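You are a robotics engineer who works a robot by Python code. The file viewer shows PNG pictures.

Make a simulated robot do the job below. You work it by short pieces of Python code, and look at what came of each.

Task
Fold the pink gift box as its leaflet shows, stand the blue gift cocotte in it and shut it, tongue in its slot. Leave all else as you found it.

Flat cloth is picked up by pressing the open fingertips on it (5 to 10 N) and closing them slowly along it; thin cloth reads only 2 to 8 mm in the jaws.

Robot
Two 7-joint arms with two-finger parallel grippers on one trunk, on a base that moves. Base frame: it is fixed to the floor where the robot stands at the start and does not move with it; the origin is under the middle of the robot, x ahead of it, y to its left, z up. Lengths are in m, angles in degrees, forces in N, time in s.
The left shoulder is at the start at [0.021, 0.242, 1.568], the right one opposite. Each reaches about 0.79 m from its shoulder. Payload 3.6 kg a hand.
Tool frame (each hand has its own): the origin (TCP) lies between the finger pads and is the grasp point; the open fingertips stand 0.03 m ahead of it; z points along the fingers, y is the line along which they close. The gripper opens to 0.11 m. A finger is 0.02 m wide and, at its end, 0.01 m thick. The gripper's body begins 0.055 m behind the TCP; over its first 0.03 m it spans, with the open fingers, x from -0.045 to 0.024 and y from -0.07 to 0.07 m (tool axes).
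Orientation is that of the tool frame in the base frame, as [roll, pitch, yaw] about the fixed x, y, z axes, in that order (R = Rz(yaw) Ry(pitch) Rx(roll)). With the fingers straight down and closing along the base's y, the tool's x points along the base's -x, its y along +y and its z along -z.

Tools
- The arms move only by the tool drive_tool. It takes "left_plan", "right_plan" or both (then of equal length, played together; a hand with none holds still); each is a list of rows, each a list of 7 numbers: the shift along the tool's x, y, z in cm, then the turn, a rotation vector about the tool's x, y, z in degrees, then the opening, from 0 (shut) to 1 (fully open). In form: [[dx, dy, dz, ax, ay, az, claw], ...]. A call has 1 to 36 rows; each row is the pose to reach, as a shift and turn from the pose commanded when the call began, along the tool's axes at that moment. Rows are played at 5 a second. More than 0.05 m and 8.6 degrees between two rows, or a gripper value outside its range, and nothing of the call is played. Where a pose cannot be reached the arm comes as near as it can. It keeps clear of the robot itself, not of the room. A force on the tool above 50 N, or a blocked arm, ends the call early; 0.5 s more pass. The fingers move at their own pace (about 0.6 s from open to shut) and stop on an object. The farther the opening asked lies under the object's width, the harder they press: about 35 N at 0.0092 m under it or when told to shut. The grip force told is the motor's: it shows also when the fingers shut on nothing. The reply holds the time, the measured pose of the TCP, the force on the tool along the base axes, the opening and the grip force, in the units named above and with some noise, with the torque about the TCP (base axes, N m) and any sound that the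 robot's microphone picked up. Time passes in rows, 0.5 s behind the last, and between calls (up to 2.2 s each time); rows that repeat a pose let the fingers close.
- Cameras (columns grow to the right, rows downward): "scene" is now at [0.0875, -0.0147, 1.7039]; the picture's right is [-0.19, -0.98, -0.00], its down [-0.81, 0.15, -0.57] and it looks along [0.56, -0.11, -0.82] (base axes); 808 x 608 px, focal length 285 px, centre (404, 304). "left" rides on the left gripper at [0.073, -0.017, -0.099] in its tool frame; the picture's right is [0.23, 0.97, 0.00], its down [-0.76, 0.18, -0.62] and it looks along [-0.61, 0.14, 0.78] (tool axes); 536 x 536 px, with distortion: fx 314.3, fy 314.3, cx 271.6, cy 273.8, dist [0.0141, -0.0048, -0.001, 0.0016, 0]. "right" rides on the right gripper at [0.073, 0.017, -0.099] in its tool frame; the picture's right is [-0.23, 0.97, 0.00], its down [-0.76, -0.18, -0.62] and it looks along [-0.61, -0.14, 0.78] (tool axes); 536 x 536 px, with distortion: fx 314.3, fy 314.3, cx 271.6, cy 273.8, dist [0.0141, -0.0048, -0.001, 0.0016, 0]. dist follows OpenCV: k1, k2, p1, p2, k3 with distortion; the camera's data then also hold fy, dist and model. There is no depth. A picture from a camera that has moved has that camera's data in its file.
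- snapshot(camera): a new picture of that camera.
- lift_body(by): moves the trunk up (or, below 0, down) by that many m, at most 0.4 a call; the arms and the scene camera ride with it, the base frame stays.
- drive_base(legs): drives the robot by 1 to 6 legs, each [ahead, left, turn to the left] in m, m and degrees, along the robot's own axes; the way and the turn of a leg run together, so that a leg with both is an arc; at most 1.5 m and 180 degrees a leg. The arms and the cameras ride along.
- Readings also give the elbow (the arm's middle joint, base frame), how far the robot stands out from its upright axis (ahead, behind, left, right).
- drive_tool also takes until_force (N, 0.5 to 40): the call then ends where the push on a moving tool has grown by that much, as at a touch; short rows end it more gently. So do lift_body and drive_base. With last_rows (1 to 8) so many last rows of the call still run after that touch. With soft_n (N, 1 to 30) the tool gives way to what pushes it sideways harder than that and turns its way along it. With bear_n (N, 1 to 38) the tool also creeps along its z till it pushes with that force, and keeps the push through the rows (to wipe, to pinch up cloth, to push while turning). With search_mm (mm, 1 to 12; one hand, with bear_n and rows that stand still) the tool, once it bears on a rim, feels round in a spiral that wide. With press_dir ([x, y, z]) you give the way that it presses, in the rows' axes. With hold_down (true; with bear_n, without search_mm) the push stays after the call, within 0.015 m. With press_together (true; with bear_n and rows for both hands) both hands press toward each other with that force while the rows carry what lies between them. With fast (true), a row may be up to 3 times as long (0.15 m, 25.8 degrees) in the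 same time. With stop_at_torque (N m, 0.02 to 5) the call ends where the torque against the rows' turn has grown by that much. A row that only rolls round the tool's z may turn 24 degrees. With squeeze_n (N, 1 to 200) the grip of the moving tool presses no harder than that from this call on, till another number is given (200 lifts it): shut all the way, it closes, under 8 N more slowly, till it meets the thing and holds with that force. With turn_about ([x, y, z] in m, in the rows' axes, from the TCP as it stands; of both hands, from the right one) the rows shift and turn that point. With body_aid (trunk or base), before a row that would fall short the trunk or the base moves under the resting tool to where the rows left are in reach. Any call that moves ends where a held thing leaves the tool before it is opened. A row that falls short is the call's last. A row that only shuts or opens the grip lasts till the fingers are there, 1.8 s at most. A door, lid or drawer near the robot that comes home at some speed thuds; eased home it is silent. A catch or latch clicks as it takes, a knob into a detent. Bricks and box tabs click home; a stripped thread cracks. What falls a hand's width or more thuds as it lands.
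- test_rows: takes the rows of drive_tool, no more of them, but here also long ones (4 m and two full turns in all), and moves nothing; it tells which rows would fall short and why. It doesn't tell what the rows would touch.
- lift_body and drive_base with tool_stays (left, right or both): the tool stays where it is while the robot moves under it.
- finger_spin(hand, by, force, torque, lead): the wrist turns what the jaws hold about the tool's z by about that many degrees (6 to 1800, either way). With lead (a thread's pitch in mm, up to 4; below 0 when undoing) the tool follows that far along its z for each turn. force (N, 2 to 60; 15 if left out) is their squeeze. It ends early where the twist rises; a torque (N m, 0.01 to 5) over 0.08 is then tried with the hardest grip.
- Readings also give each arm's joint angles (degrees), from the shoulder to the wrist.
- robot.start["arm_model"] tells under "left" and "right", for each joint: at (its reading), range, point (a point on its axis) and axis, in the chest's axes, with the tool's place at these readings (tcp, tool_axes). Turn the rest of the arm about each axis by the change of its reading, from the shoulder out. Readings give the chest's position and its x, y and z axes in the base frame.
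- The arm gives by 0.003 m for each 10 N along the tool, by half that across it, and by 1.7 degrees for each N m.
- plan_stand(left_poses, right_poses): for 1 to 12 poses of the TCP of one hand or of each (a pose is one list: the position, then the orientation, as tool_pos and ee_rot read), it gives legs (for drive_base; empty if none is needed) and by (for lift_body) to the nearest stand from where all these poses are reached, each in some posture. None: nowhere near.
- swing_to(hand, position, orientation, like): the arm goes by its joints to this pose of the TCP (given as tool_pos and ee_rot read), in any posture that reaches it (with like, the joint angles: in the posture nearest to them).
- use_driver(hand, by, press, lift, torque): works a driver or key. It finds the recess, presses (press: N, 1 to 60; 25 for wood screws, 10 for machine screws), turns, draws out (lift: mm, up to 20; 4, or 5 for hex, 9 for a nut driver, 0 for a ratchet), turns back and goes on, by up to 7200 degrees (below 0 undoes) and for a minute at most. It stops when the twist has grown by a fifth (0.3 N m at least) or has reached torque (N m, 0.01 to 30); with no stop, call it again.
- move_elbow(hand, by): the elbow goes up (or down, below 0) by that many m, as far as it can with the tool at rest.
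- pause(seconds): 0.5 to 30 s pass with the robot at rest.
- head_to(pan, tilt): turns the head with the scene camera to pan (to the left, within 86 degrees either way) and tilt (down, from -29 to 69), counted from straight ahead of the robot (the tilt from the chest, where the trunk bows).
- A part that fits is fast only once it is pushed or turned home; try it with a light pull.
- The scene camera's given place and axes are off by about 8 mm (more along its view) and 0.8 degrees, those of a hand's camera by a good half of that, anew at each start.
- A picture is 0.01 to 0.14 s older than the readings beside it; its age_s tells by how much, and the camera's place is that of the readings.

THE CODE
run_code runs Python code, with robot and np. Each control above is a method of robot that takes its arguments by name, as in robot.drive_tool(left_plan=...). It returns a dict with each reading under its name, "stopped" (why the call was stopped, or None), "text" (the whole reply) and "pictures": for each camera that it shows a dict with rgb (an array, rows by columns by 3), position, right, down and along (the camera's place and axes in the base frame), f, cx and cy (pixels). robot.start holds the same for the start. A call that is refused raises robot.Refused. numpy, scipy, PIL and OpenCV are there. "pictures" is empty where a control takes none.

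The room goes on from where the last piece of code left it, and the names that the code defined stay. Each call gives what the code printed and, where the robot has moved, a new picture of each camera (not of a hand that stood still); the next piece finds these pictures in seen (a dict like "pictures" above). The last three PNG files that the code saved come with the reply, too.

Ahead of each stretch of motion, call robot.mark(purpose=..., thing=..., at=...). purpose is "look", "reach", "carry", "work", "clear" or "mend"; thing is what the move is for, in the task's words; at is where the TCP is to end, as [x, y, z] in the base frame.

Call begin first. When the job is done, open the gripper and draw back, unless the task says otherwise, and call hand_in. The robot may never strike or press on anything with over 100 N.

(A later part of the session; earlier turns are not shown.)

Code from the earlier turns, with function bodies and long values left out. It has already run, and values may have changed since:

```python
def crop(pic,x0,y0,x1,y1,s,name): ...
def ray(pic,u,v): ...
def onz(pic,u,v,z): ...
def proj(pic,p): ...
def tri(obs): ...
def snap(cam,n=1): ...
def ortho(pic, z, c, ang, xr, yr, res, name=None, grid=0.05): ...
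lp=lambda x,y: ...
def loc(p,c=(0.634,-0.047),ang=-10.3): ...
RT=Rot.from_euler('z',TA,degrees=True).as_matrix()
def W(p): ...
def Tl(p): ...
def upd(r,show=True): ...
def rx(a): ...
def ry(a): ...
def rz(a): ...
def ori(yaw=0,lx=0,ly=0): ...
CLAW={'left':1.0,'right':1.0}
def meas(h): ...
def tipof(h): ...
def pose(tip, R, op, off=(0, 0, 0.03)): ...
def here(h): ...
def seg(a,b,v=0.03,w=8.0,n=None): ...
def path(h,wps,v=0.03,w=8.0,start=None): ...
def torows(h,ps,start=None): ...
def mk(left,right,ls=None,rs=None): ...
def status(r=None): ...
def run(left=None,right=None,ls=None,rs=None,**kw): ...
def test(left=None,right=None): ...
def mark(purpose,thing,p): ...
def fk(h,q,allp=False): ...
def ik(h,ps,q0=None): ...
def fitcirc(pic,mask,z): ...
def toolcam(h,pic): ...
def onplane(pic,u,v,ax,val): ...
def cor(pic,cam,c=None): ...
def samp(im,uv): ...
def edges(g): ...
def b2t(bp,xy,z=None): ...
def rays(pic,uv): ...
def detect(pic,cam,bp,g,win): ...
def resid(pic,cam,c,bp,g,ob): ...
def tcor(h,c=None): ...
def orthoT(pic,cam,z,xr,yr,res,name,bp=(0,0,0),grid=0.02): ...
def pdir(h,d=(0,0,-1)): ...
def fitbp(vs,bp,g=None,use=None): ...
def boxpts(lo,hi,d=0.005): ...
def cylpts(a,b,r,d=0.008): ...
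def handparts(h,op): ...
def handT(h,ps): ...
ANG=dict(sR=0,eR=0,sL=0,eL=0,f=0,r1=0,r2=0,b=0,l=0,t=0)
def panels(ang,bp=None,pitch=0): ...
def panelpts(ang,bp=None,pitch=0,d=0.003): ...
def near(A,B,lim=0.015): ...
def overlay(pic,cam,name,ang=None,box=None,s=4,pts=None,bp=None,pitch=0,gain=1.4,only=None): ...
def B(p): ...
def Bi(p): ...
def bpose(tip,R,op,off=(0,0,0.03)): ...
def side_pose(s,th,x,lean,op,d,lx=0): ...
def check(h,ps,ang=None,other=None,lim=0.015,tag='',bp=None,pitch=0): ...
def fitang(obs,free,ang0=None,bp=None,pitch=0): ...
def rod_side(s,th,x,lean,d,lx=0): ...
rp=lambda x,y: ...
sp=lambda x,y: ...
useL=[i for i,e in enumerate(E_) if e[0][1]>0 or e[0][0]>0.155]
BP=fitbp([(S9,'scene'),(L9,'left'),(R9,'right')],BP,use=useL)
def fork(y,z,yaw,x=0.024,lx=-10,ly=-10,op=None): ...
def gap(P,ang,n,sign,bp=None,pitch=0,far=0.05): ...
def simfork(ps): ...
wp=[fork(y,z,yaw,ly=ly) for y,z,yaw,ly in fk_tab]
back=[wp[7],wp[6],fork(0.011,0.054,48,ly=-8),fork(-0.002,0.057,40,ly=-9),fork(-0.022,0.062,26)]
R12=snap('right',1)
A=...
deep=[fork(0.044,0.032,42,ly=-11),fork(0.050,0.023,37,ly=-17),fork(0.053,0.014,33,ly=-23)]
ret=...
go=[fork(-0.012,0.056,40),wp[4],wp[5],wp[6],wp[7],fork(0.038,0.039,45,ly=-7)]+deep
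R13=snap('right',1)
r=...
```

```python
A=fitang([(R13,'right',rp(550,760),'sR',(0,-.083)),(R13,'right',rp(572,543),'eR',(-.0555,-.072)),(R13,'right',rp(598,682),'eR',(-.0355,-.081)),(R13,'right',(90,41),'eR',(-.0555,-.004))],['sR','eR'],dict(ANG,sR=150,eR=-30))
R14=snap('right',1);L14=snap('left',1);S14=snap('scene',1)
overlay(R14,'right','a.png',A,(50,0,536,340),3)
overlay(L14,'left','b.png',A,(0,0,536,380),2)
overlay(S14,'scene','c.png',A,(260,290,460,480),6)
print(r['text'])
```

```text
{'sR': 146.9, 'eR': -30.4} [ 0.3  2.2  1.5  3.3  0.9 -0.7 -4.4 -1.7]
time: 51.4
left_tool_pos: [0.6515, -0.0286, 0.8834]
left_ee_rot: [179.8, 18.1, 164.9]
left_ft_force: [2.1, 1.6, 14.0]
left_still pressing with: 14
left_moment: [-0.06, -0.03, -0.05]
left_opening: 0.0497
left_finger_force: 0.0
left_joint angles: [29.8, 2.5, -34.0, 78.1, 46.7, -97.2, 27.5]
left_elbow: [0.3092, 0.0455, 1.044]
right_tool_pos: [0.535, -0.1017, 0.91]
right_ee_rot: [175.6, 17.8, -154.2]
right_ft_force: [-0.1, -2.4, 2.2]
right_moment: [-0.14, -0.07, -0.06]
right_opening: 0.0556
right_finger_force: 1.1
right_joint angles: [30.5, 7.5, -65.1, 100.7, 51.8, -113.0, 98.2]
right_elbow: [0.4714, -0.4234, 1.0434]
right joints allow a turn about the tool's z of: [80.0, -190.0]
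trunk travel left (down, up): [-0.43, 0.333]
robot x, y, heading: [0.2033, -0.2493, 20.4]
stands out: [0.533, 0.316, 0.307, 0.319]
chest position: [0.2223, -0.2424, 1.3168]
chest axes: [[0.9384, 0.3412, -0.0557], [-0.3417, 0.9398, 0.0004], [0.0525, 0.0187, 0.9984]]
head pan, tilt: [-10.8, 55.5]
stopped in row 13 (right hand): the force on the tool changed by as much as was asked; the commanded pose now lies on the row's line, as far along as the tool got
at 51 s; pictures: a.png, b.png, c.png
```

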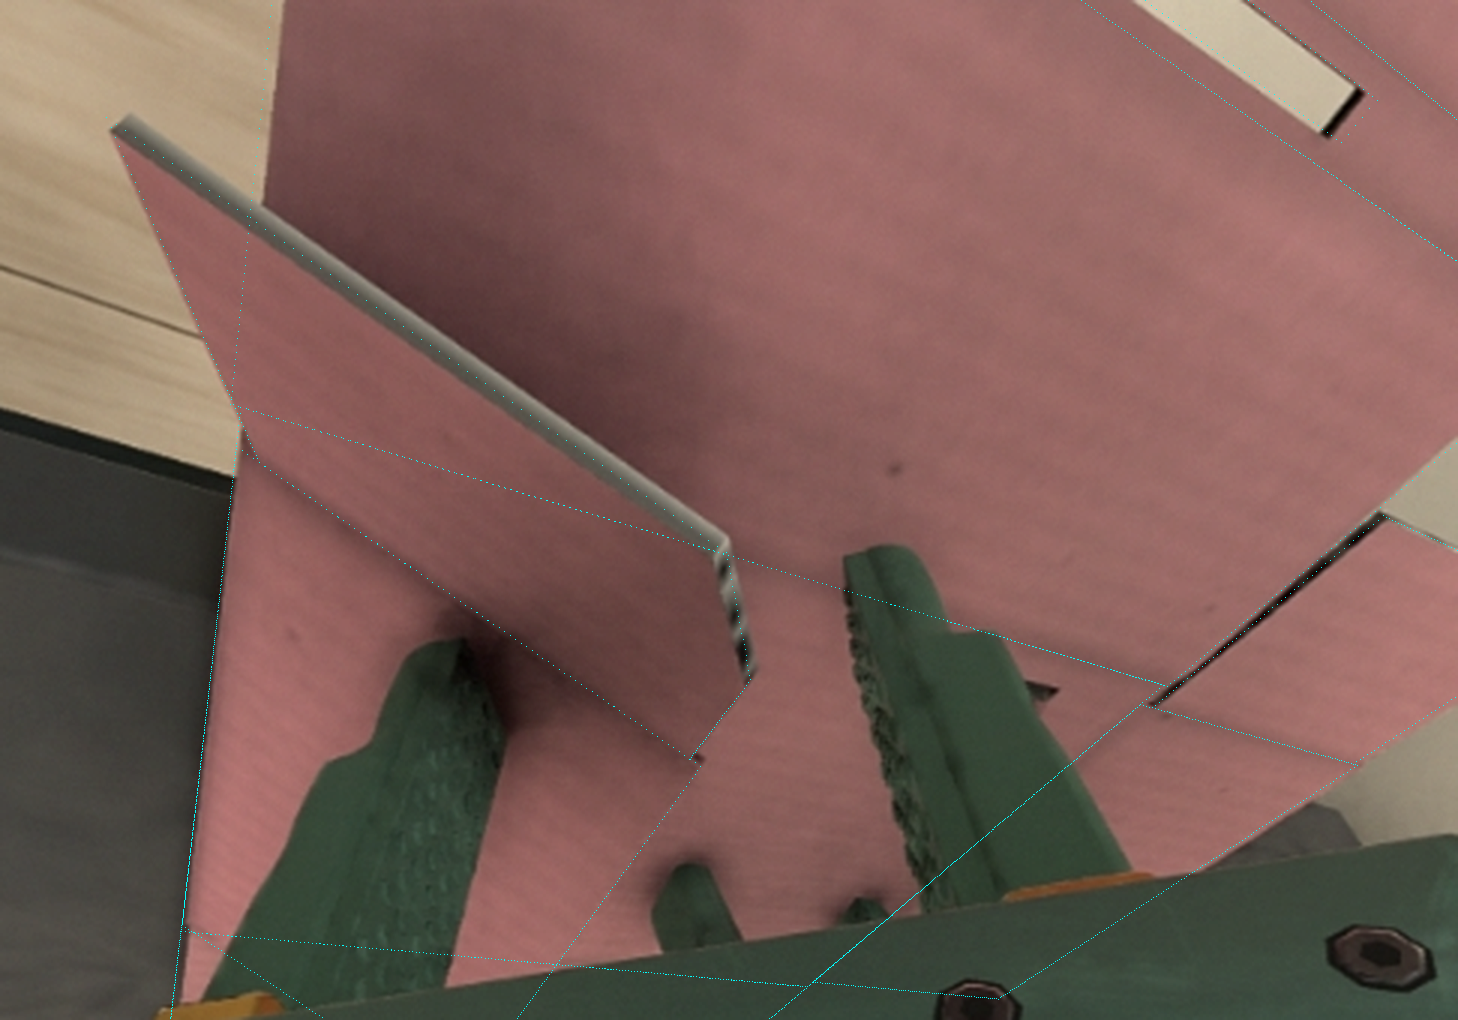

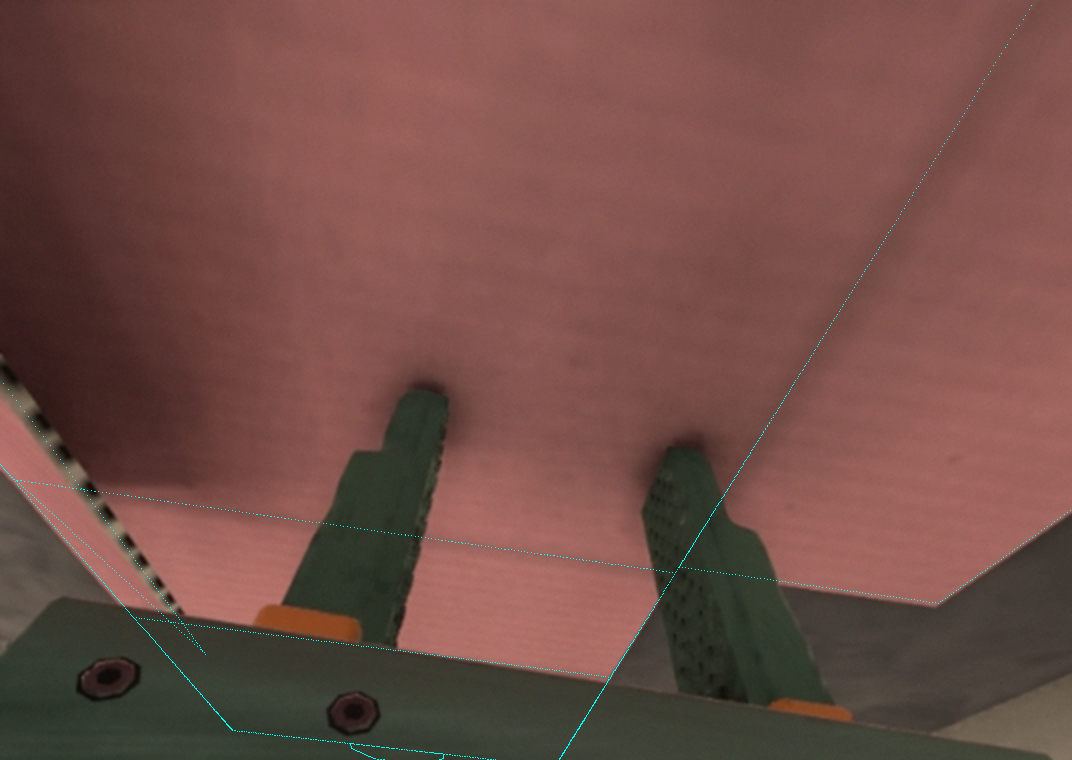

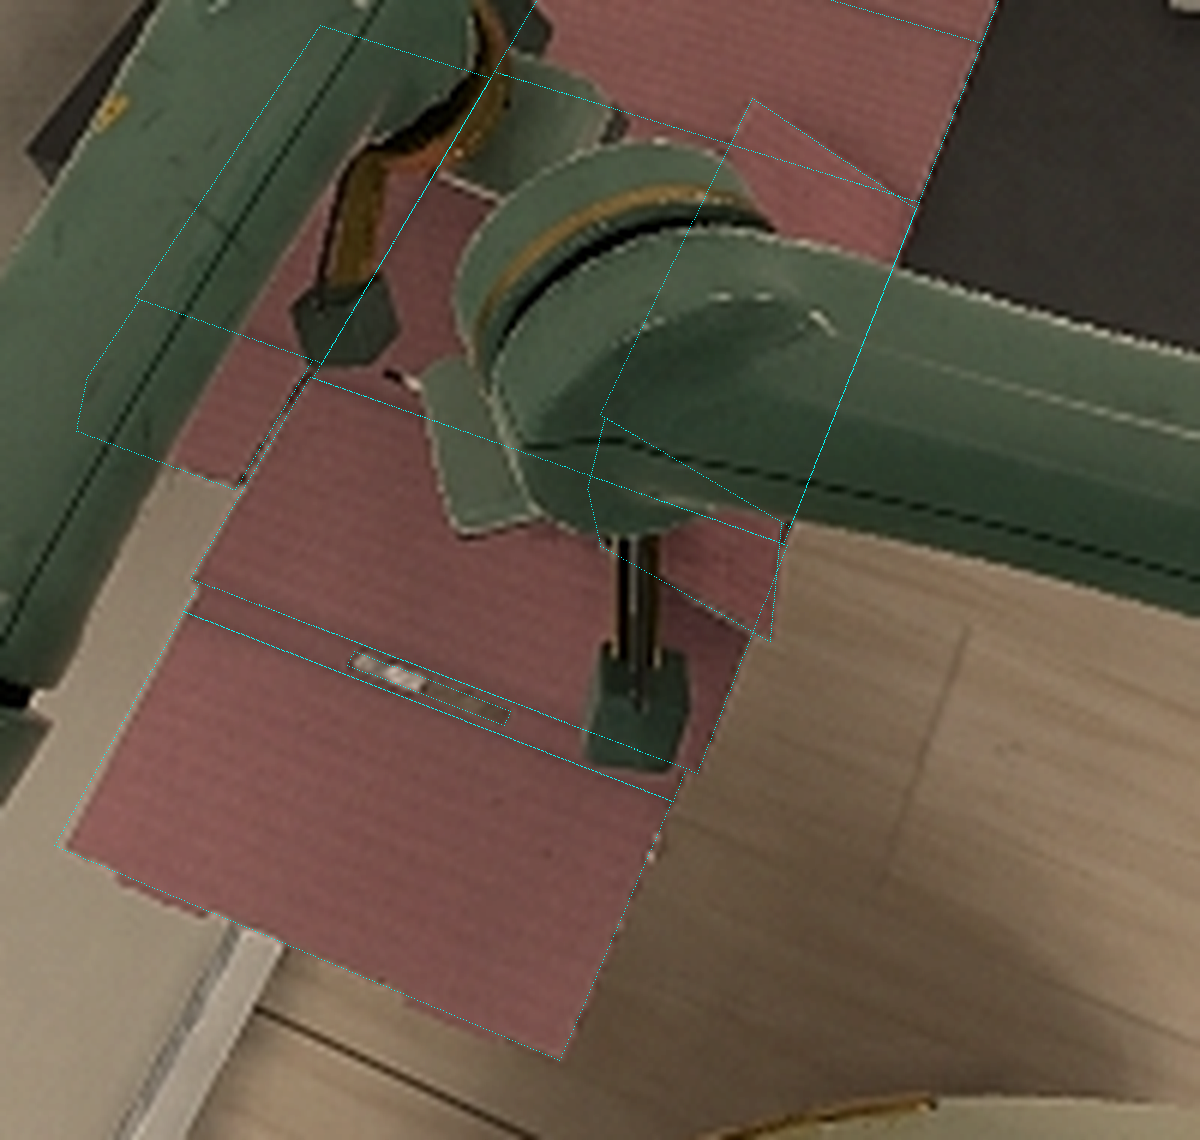

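```python
for i in range(2):
    r=upd(robot.pause(seconds=1.5),False);print(r['time'],np.array(r['right_ft_force'])@RT)
ret=[fork(0.036,0.044,32,ly=-15),fork(0.014,0.057,25,ly=-14),fork(-0.010,0.062,22,ly=-13),fork(-0.040,0.066,20,ly=-12)]
mark('clear','pink gift box: right wall',ret[-1])
r=run(right=path('right',ret,v=0.014))
R14=snap('right',1);overlay(R14,'right','b.png',dict(ANG,sR=82,eR=10),(100,0,536,340),3)
```

```text
52.9 [ 0.4291 -2.3613  3.2   ]
54.4 [ 0.6528 -1.9141  2.5   ]
t 56.5 stopped: None {'left_still pressing with': 14, "right joints allow a turn about the tool's z of": [70.0, -320.0]}
  left tip [0.0231 0.0205 0.8549] z [ 0.31 -0.02 -0.95] F [ 1.3  2.1 14.4] M [-0.04  0.01  0.  ] op 0.0497 0.0 elb [-0.33  0.03  1.05] q [ 30.   2. -34.  78.  47. -97.  28.]
  right tip [-0.0754 -0.1426  0.9195] z [ 0.17  0.2  -0.96] F [ 1.  -1.8  0.2] M [0.   0.   0.01] op 0.055 0.1 elb [-0.11 -0.46  1.03] q [  21.   15.  -54.  119.   63. -132.  120.]
at 57 s; pictures: scene, right, b.png
```

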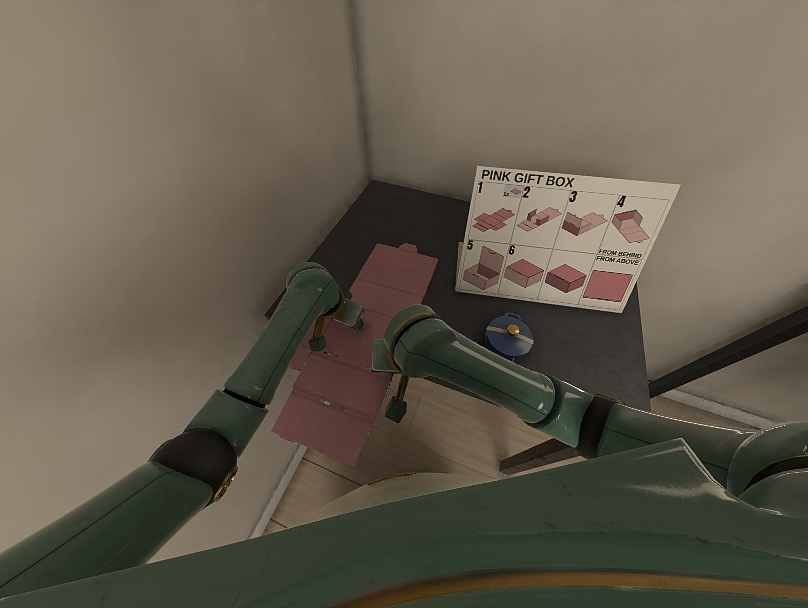

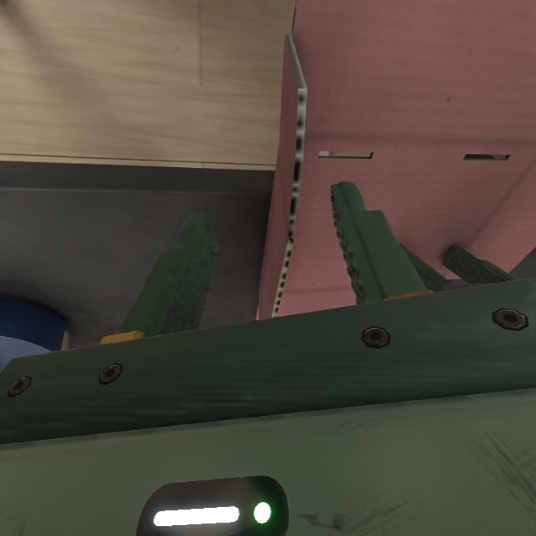

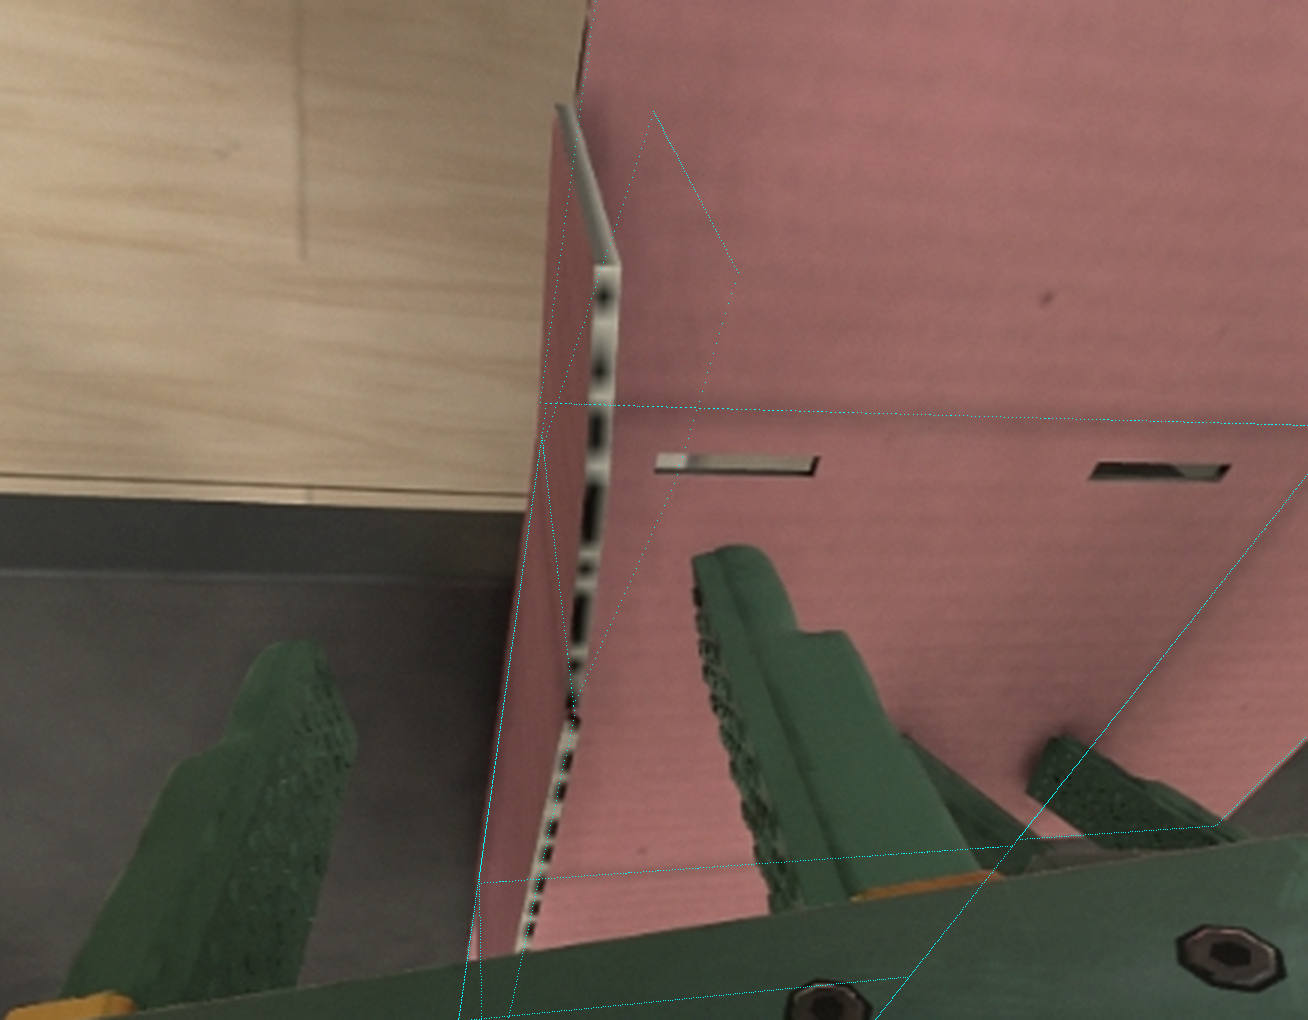

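```python
ANG.update(sR=82.5,eR=-6)
def ear_pose(s,e,lean,lx,z=0.022,lev=0.038,th=90,extra=0.0,outgap=0.002,yaw=0):
    h='left' if s>0 else 'right';k='L' if s>0 else 'R';fi='f-' if s>0 else 'f+'
    A=dict(ANG);A['s'+k]=th;A['e'+k]=e
    R,p,_=panels(A)['e'+k];n=-R[:,2];Rh=rz(BP[2])@ori(yaw,lx,s*lean)
    ref=R@[-lev,s*z,0]+p+n*0.012      # middle of the inner finger's pad tip
    for i in range(3):
        ps=pose(ref,Rh,0.0);g,c=gap(handT(h,ps)[fi],A,'e'+k,-1);ref=ref+n*(extra-g)
    yin=0.0962-s*Bi(ref)[1]
    op=max(0.0,(yin+0.0015+outgap)/np.cos(np.radians(lean)))
    return pose(ref,Rh,op,(0,-s*op/2,0.03)),c
etab=[(-12,15,-8,.006),(5,15,-8,.006),(25,15,-8,.012),(45,14,-8,.012),(65,12,-8,.012),(85,9,-8,.011),(105,5,-6,.008),(122,2,-3,.005),(136,0,0,.003),(148,0,0,.001),(160,0,0,0)]
ew=[]
for e,le,lx,og in etab:
    w,c=ear_pose(-1,e,le,lx,outgap=og,lev=0.038 if e<130 else 0.034);ew.append(w);print(e,c,Bi(w[0]),round(w[2]*.11,4));check('right',w,dict(ANG,sR=90,eR=e))
oi=lambda op:(0,op/2,0.03)
ap=[bpose([-0.035,-0.088,0.06],ori(10,-10,-13),0.04,oi(0.04)),bpose([-0.068,-0.095,0.045],ori(4,-9,-14),0.025,oi(0.025)),bpose([-0.069,-0.124,0.03],ori(0,-8,-15),0.0),bpose([-0.05,-0.13,0.023],ori(0,-8,-15),0.0)]
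pa=path('right',ap+[ew[0]],v=0.016)
for w in pa: check('right',w,ANG)
test(right=pa+path('right',ew[1:],v=0.012,start=ew[0]))
```

```text
-12 [-0.0458 -0.023 ] [-0.0322 -0.1239  0.0507] 0.0
 |hand  |env  |box f+/eR:2
5 [-0.0289 -0.0257] [-0.0364 -0.1113  0.0507] 0.0002
 |hand  |env  |box f+/eR:2
25 [-0.0325 -0.0257] [-0.0376 -0.1086  0.0483] 0.0182
 |hand  |env  |box f+/eR:2
45 [-0.0369 -0.0255] [-0.0347 -0.1018  0.0471] 0.0311
 |hand  |env  |box f+/eR:2
65 [-0.0415 -0.0252] [-0.0264 -0.0949  0.0466] 0.0429
 |hand  |env  |box f+/eR:2
85 [-0.0458 -0.0248] [-0.013  -0.0887  0.0474] 0.0499
 |hand  |env  |box f+/eR:2
105 [-0.0405 -0.023 ] [ 0.0025 -0.0838  0.0496] 0.0493
 |hand body/body:24 |env  |box f+/eR:2
122 [-0.0433 -0.0225] [ 0.0167 -0.0817  0.0512] 0.044
 |hand body/body:18 |env  |box f+/eR:2 f-/eR:7 f-/sR:7
136 [-0.0412 -0.022 ] [ 0.0252 -0.0836  0.052 ] 0.0342
 |hand body/body:17 |env  |box f+/eR:2 f-/sR:5
148 [-0.0425 -0.022 ] [ 0.0318 -0.0856  0.052 ] 0.0263
 |hand body/body:18 |env  |box f+/eR:2 f-/sR:3
160 [-0.0434 -0.022 ] [ 0.0369 -0.0888  0.052 ] 0.0178
 |hand body/body:21 |env  |box f+/eR:2 f-/sR:2
 |hand  |env  |box 
 |hand  |env  |box 
 |hand  |env  |box 
 |hand  |env  |box 
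 |hand  |env  |box 
 |hand  |env  |box 
 |hand  |env  |box 
 |hand  |env  |box 
 |hand  |env  |box 
 |hand  |env  |box 
 |hand  |env  |box f+/eR:8
 |hand  |env  |box f+/eR:2
test: every row is in reach
at 57 s; pictures: scene
```

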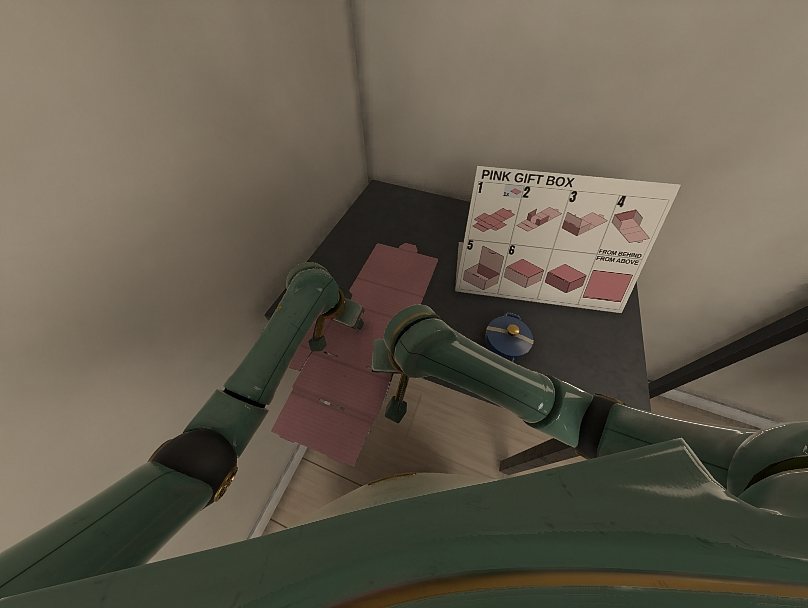

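```python
etab=[(-12,15,-8,.006),(5,15,-8,.006),(25,15,-8,.012),(45,14,-8,.012),(65,12,-8,.013),(85,9,-8,.014),(105,6,-6,.014),(122,3,-3,.009),(136,0,0,.004),(148,0,0,.001),(160,0,0,0)]
ew=[ear_pose(-1,e,le,lx,outgap=og,lev=0.037 if e<130 else 0.034)[0] for e,le,lx,og in etab]
mark('reach','pink gift box: right ear',ew[0])
r=run(right=path('right',ap+[ew[0]],v=0.02))
if not r['stopped']:
    mark('work','pink gift box: right ear',ew[-1])
    r=run(right=path('right',ew[1:],v=0.01),until_force=10)
R15=snap('right',1);S15=snap('scene',1);L15=snap('left',1);A=dict(ANG,sR=90,eR=160)
overlay(R15,'right','a.png',A,(100,0,536,340),3)
```

```text
t 59.1 stopped: None {'left_still pressing with': 14, "right joints allow a turn about the tool's z of": [60.0, -360.0]}
  left tip [0.0231 0.0205 0.8549] z [ 0.31 -0.02 -0.95] F [ 1.4  2.6 14.7] M [-0.06 -0.04  0.  ] op 0.0497 0.1 elb [-0.34  0.03  1.05] q [ 30.   2. -34.  78.  47. -97.  28.]
  right tip [-0.1111 -0.145   0.8727] z [ 0.14  0.25 -0.96] F [-0.8 -0.1  1.1] M [-0.01 -0.01  0.01] op 0.0 26.1 elb [-0.14 -0.48  1.02] q [  13.   16.  -56.  117.   48. -116.  131.]
t 61.6 stopped: stopped in row 8 (right hand): the force on the tool changed by as much as was asked; the commanded pose now lies on the row's line, as far along as the tool got {'left_still pressing with': 14, "right joints allow a turn about the tool's z of": [50.0, -350.0], 'stopped in row 8 (right hand)': "the force on the tool changed by as much as was asked; the commanded pose now lies on the row's line, as far along as the tool got"}
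  left tip [0.0233 0.0209 0.8549] z [ 0.31 -0.02 -0.95] F [ 1.9  4.  14. ] M [-0.03 -0.05  0.01] op 0.0497 0.1 elb [-0.33  0.03  1.05] q [ 30.   2. -34.  78.  47. -97.  28.]
  right tip [-0.1029 -0.1191  0.8694] z [ 0.13  0.19 -0.97] F [-2.1 -1.6  2. ] M [ 0.04 -0.01  0.02] op 0.0515 0.1 elb [-0.14 -0.45  1.01] q [  17.   10.  -56.  110.   52. -121.  131.]
at 62 s; pictures: scene, right, a.png
```

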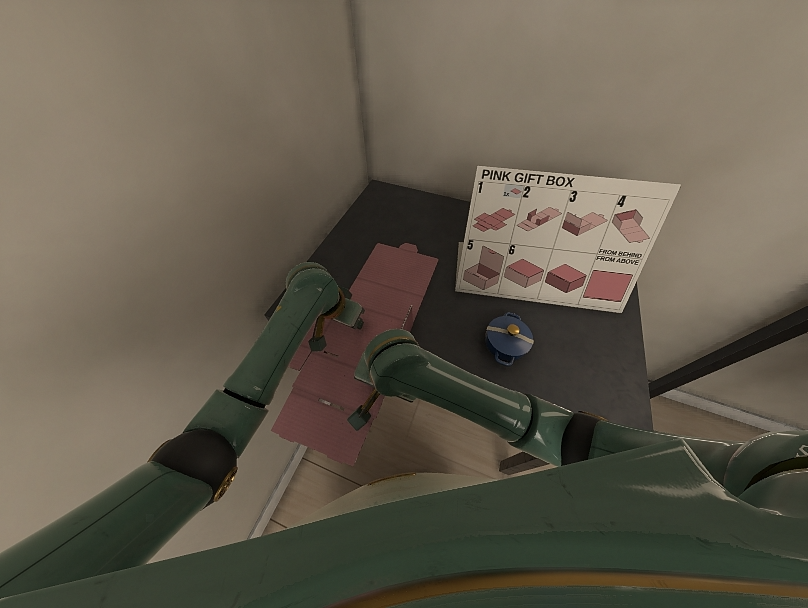

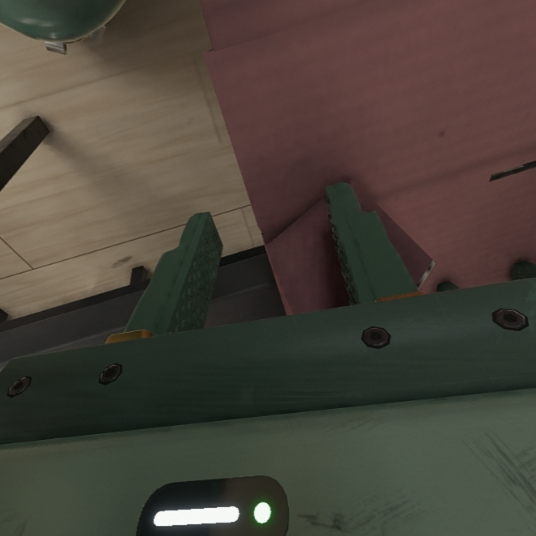

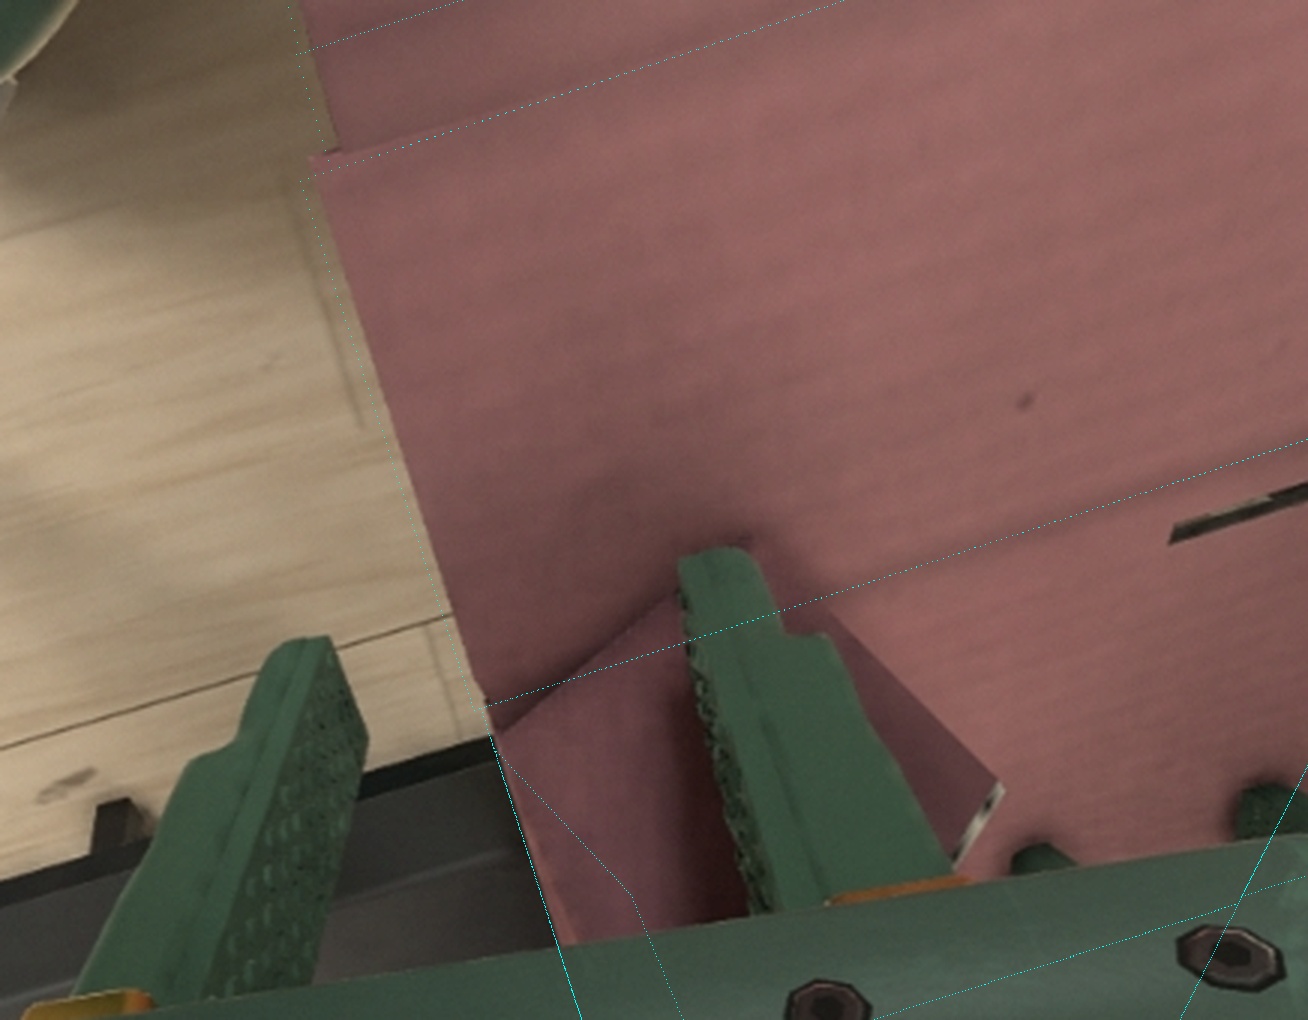

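```python
BP=fitbp([(S15,'scene'),(L15,'left')],BP,use=useL)
A=fitang([(R15,'right',rp(1001,785),'eR',(-.0555,-.072)),(R15,'right',rp(750,541),'eR',(-.0555,-.004,-.0015)),(R15,'right',rp(309,157),'f',(-.0845,-.0975,.0015))],['sR','eR','f'],dict(ANG,sR=92,eR=72))
overlay(R15,'right','a.png',A,(200,100,536,340),4)
overlay(S15,'scene','b.png',A,(260,290,460,480),6)
overlay(L15,'left','c.png',A,(0,0,536,380),2)
H=handT('right',(*meas('right'),0.0515/.11));print(gap(H['f+'],A,'eR',-1))
```

```text
bp [-0.0828 -0.0286 -0.6464] [117, 49] 0.1839231986841572
{'sR': 92.4, 'eR': 65.0, 'f': 2.0} [ 1.4  3.4 -1.3 -3.3 -2.1  0.3]
(np.float64(-0.003065910171402247), array([-0.0415, -0.0275]))
at 62 s; pictures: a.png, b.png, c.png
```

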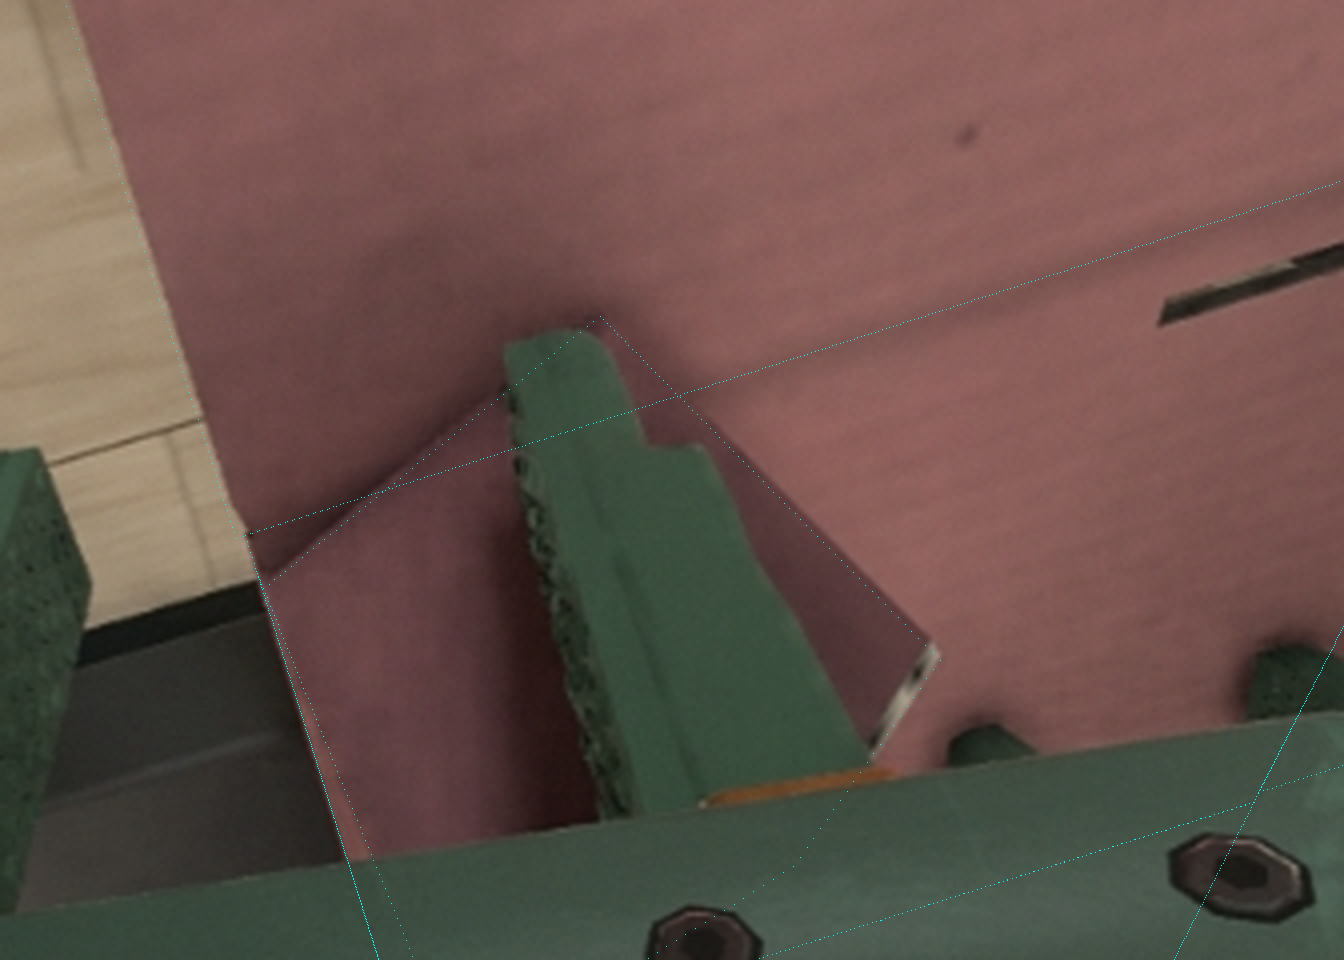

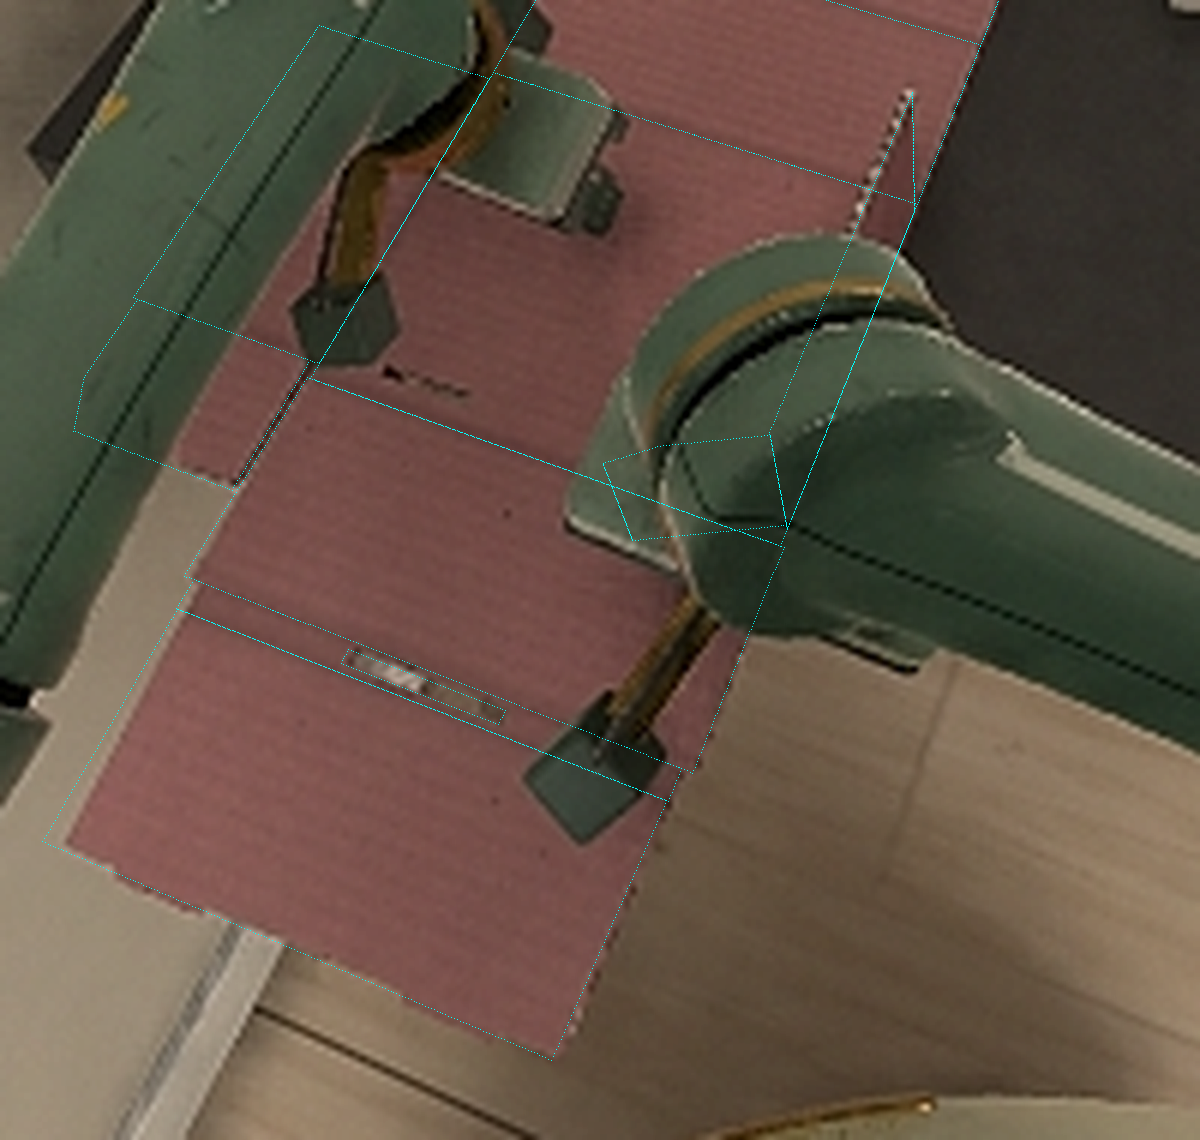

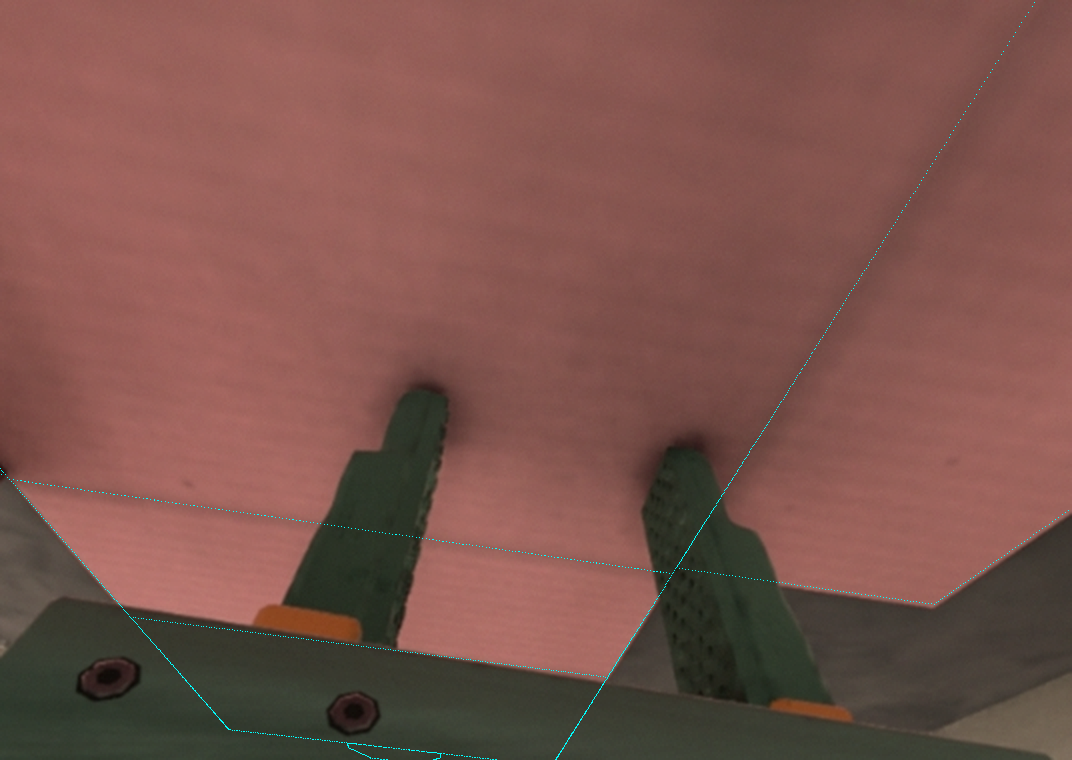

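```python
def ear_pose2(s,e,lean,lx,clev,cz,th,og):
    lev,z=clev,cz
    for i in range(4):
        w,c=ear_pose(s,e,lean,lx,z=z,lev=lev,th=th,outgap=og);lev+=clev+c[0];z+=cz-abs(c[1]) if abs(c[1])<0.04 else 0
    return w,c
et=[(72,11,-8,.0405,.0285,88,.014),(85,9,-8,.040,.0285,87,.014),(98,7,-7,.031,.027,87,.014),(110,5,-5,.031,.027,87,.012),(122,3,-3,.031,.027,88,.008),(135,1,-1,.031,.027,89,.004),(148,0,0,.032,.027,90,.001),(160,0,0,.033,.027,90,0)]
ew=[]
for row in et:
    w,c=ear_pose2(-1,*row);ew.append(w);print(row[0],c,Bi(w[0]),round(w[2]*.11,4))
print(Bi(meas('right')[0]))
CLAW['right']=0.0515/.11
mark('work','pink gift box: right ear',ew[-1])
r=run(right=path('right',ew,v=0.012),until_force=10)
R15=snap('right',1);S15=snap('scene',1);L15=snap('left',1);A=dict(ANG,sR=90,eR=160)
overlay(R15,'right','a.png',A,(100,0,536,340),3)
```

```text
72 [-0.0405 -0.0285] [-0.0214 -0.0954  0.0516] 0.0448
85 [-0.04   -0.0285] [-0.0125 -0.0938  0.0535] 0.0456
98 [-0.031 -0.027] [-0.0042 -0.0928  0.0542] 0.0454
110 [-0.031 -0.027] [ 0.0032 -0.0914  0.0556] 0.0419
122 [-0.031 -0.027] [ 0.0102 -0.0894  0.0564] 0.0357
135 [-0.031 -0.027] [ 0.0169 -0.0882  0.057 ] 0.028
148 [-0.032 -0.027] [ 0.0229 -0.0883  0.057 ] 0.0207
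160 [-0.033 -0.027] [ 0.0271 -0.0906  0.057 ] 0.0142
[-0.023  -0.0965  0.0471]
t 64.8 stopped: None {'left_still pressing with': 14, "right joints allow a turn about the tool's z of": [40.0, -310.0]}
  left tip [0.0236 0.0207 0.8549] z [ 0.31 -0.02 -0.95] F [ 3.3  1.3 14. ] M [-0.06 -0.04  0.1 ] op 0.0497 0.1 elb [-0.34  0.03  1.05] q [ 30.   2. -34.  78.  47. -97.  28.]
  right tip [-0.0576 -0.1203  0.8793] z [ 0.   -0.01 -1.  ] F [-1.  -0.4  0.6] M [0.02 0.03 0.03] op 0.0148 1.1 elb [-0.13 -0.39  1.03] q [  23.    2.  -44.   96.   71. -142.  134.]
at 65 s; pictures: scene, right, a.png
```

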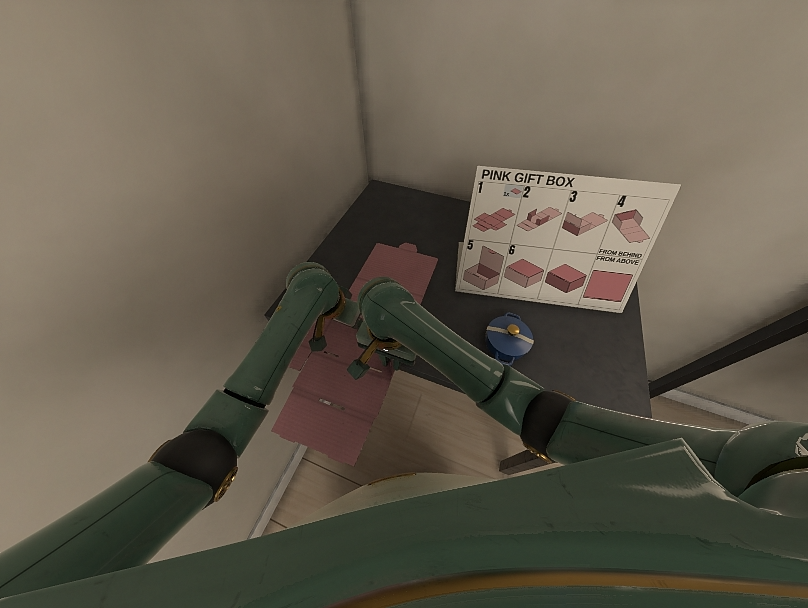

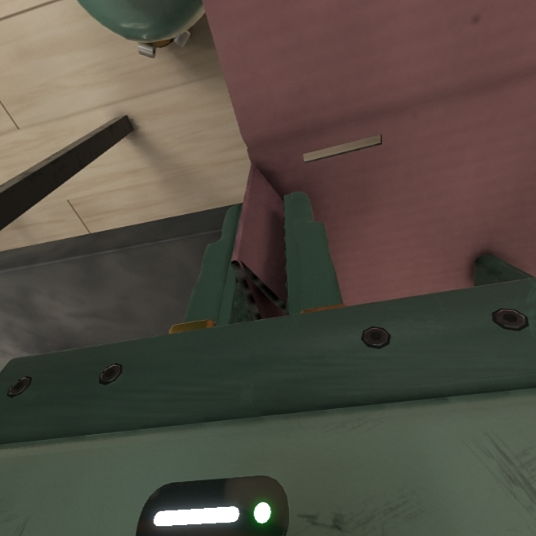

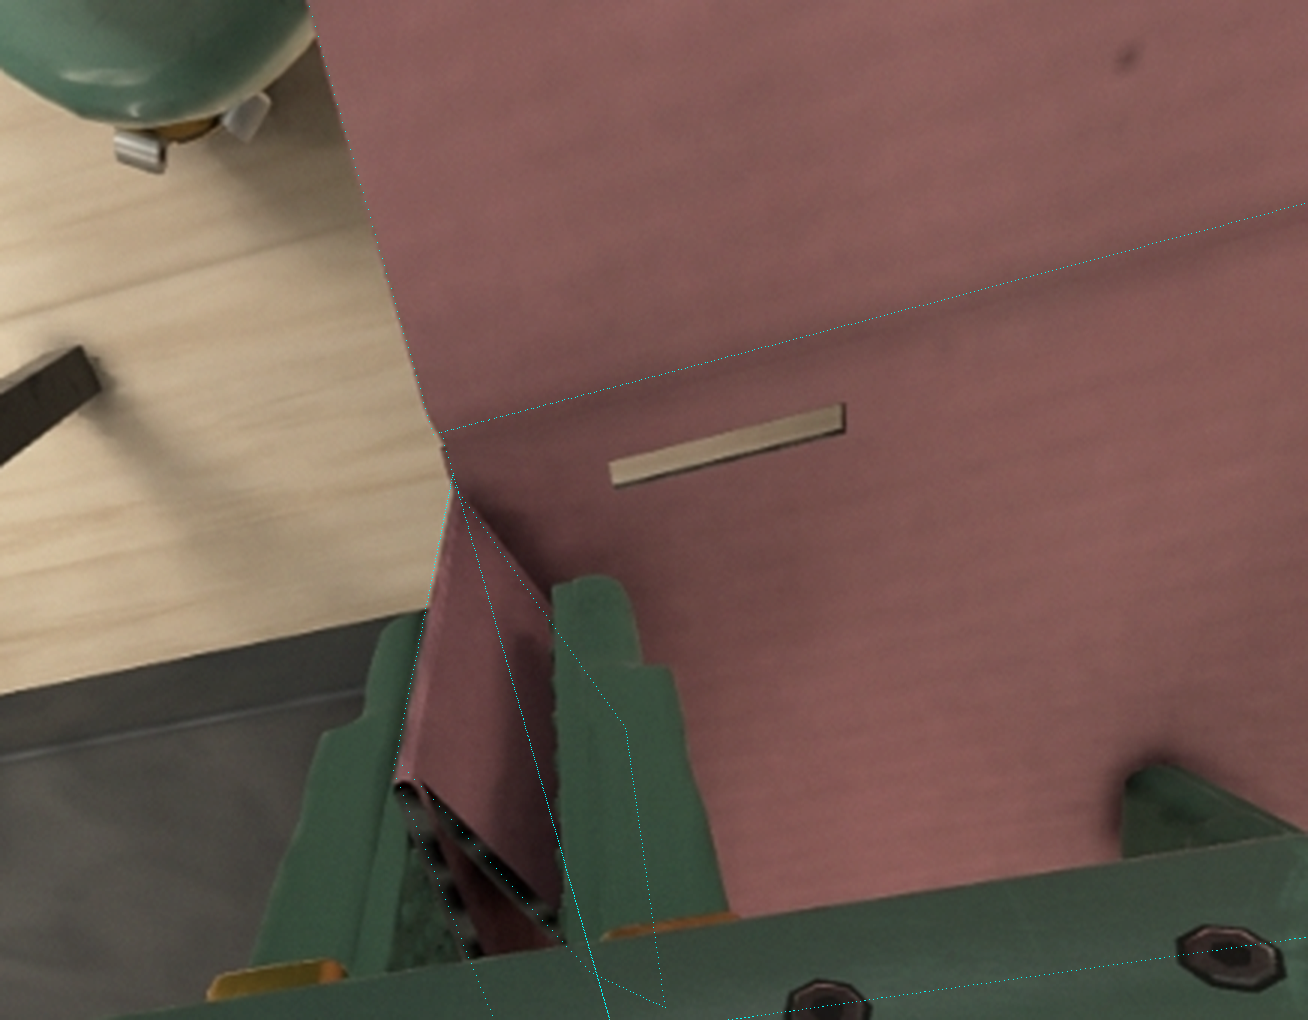

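```python
eb=[ear_pose2(-1,*row)[0] for row in [(140,1,-1,.031,.027,88,.005),(120,4,-3,.031,.027,86,.011),(100,7,-7,.031,.027,84,.015),(80,10,-8,.040,.029,83,.015),(62,12,-8,.040,.031,83,.015)]]
up=(eb[-1][0]+[-0.012,-0.012,0.075],eb[-1][1],eb[-1][2])
mark('clear','pink gift box: right ear',up)
r=run(right=path('right',eb,v=0.014)+seg(eb[-1],up,n=3))
R16=snap('right',2);S16=snap('scene',2);A=dict(ANG,sR=82.5,eR=85)
overlay(R16,'right','a.png',A,(100,0,536,340),3)
overlay(S16,'scene','b.png',A,(260,290,460,480),6)
```

```text
t 66.9 stopped: None {'left_still pressing with': 14, "right joints allow a turn about the tool's z of": [10.0, -340.0]}
  left tip [0.0236 0.0207 0.8549] z [ 0.31 -0.02 -0.95] F [ 2.8  2.2 13.8] M [-0.05 -0.06  0.12] op 0.0497 0.1 elb [-0.34  0.03  1.05] q [ 30.   2. -34.  78.  46. -97.  28.]
  right tip [-0.1176 -0.1322  0.9535] z [ 0.14  0.21 -0.97] F [ 0.6  0.6 -0.2] M [ 0.02  0.   -0.02] op 0.0399 0.1 elb [-0.2  -0.42  1.01] q [  10.   -1.  -46.  124.   65. -155.  143.]
at 67 s; pictures: scene, right, a.png, b.png
```

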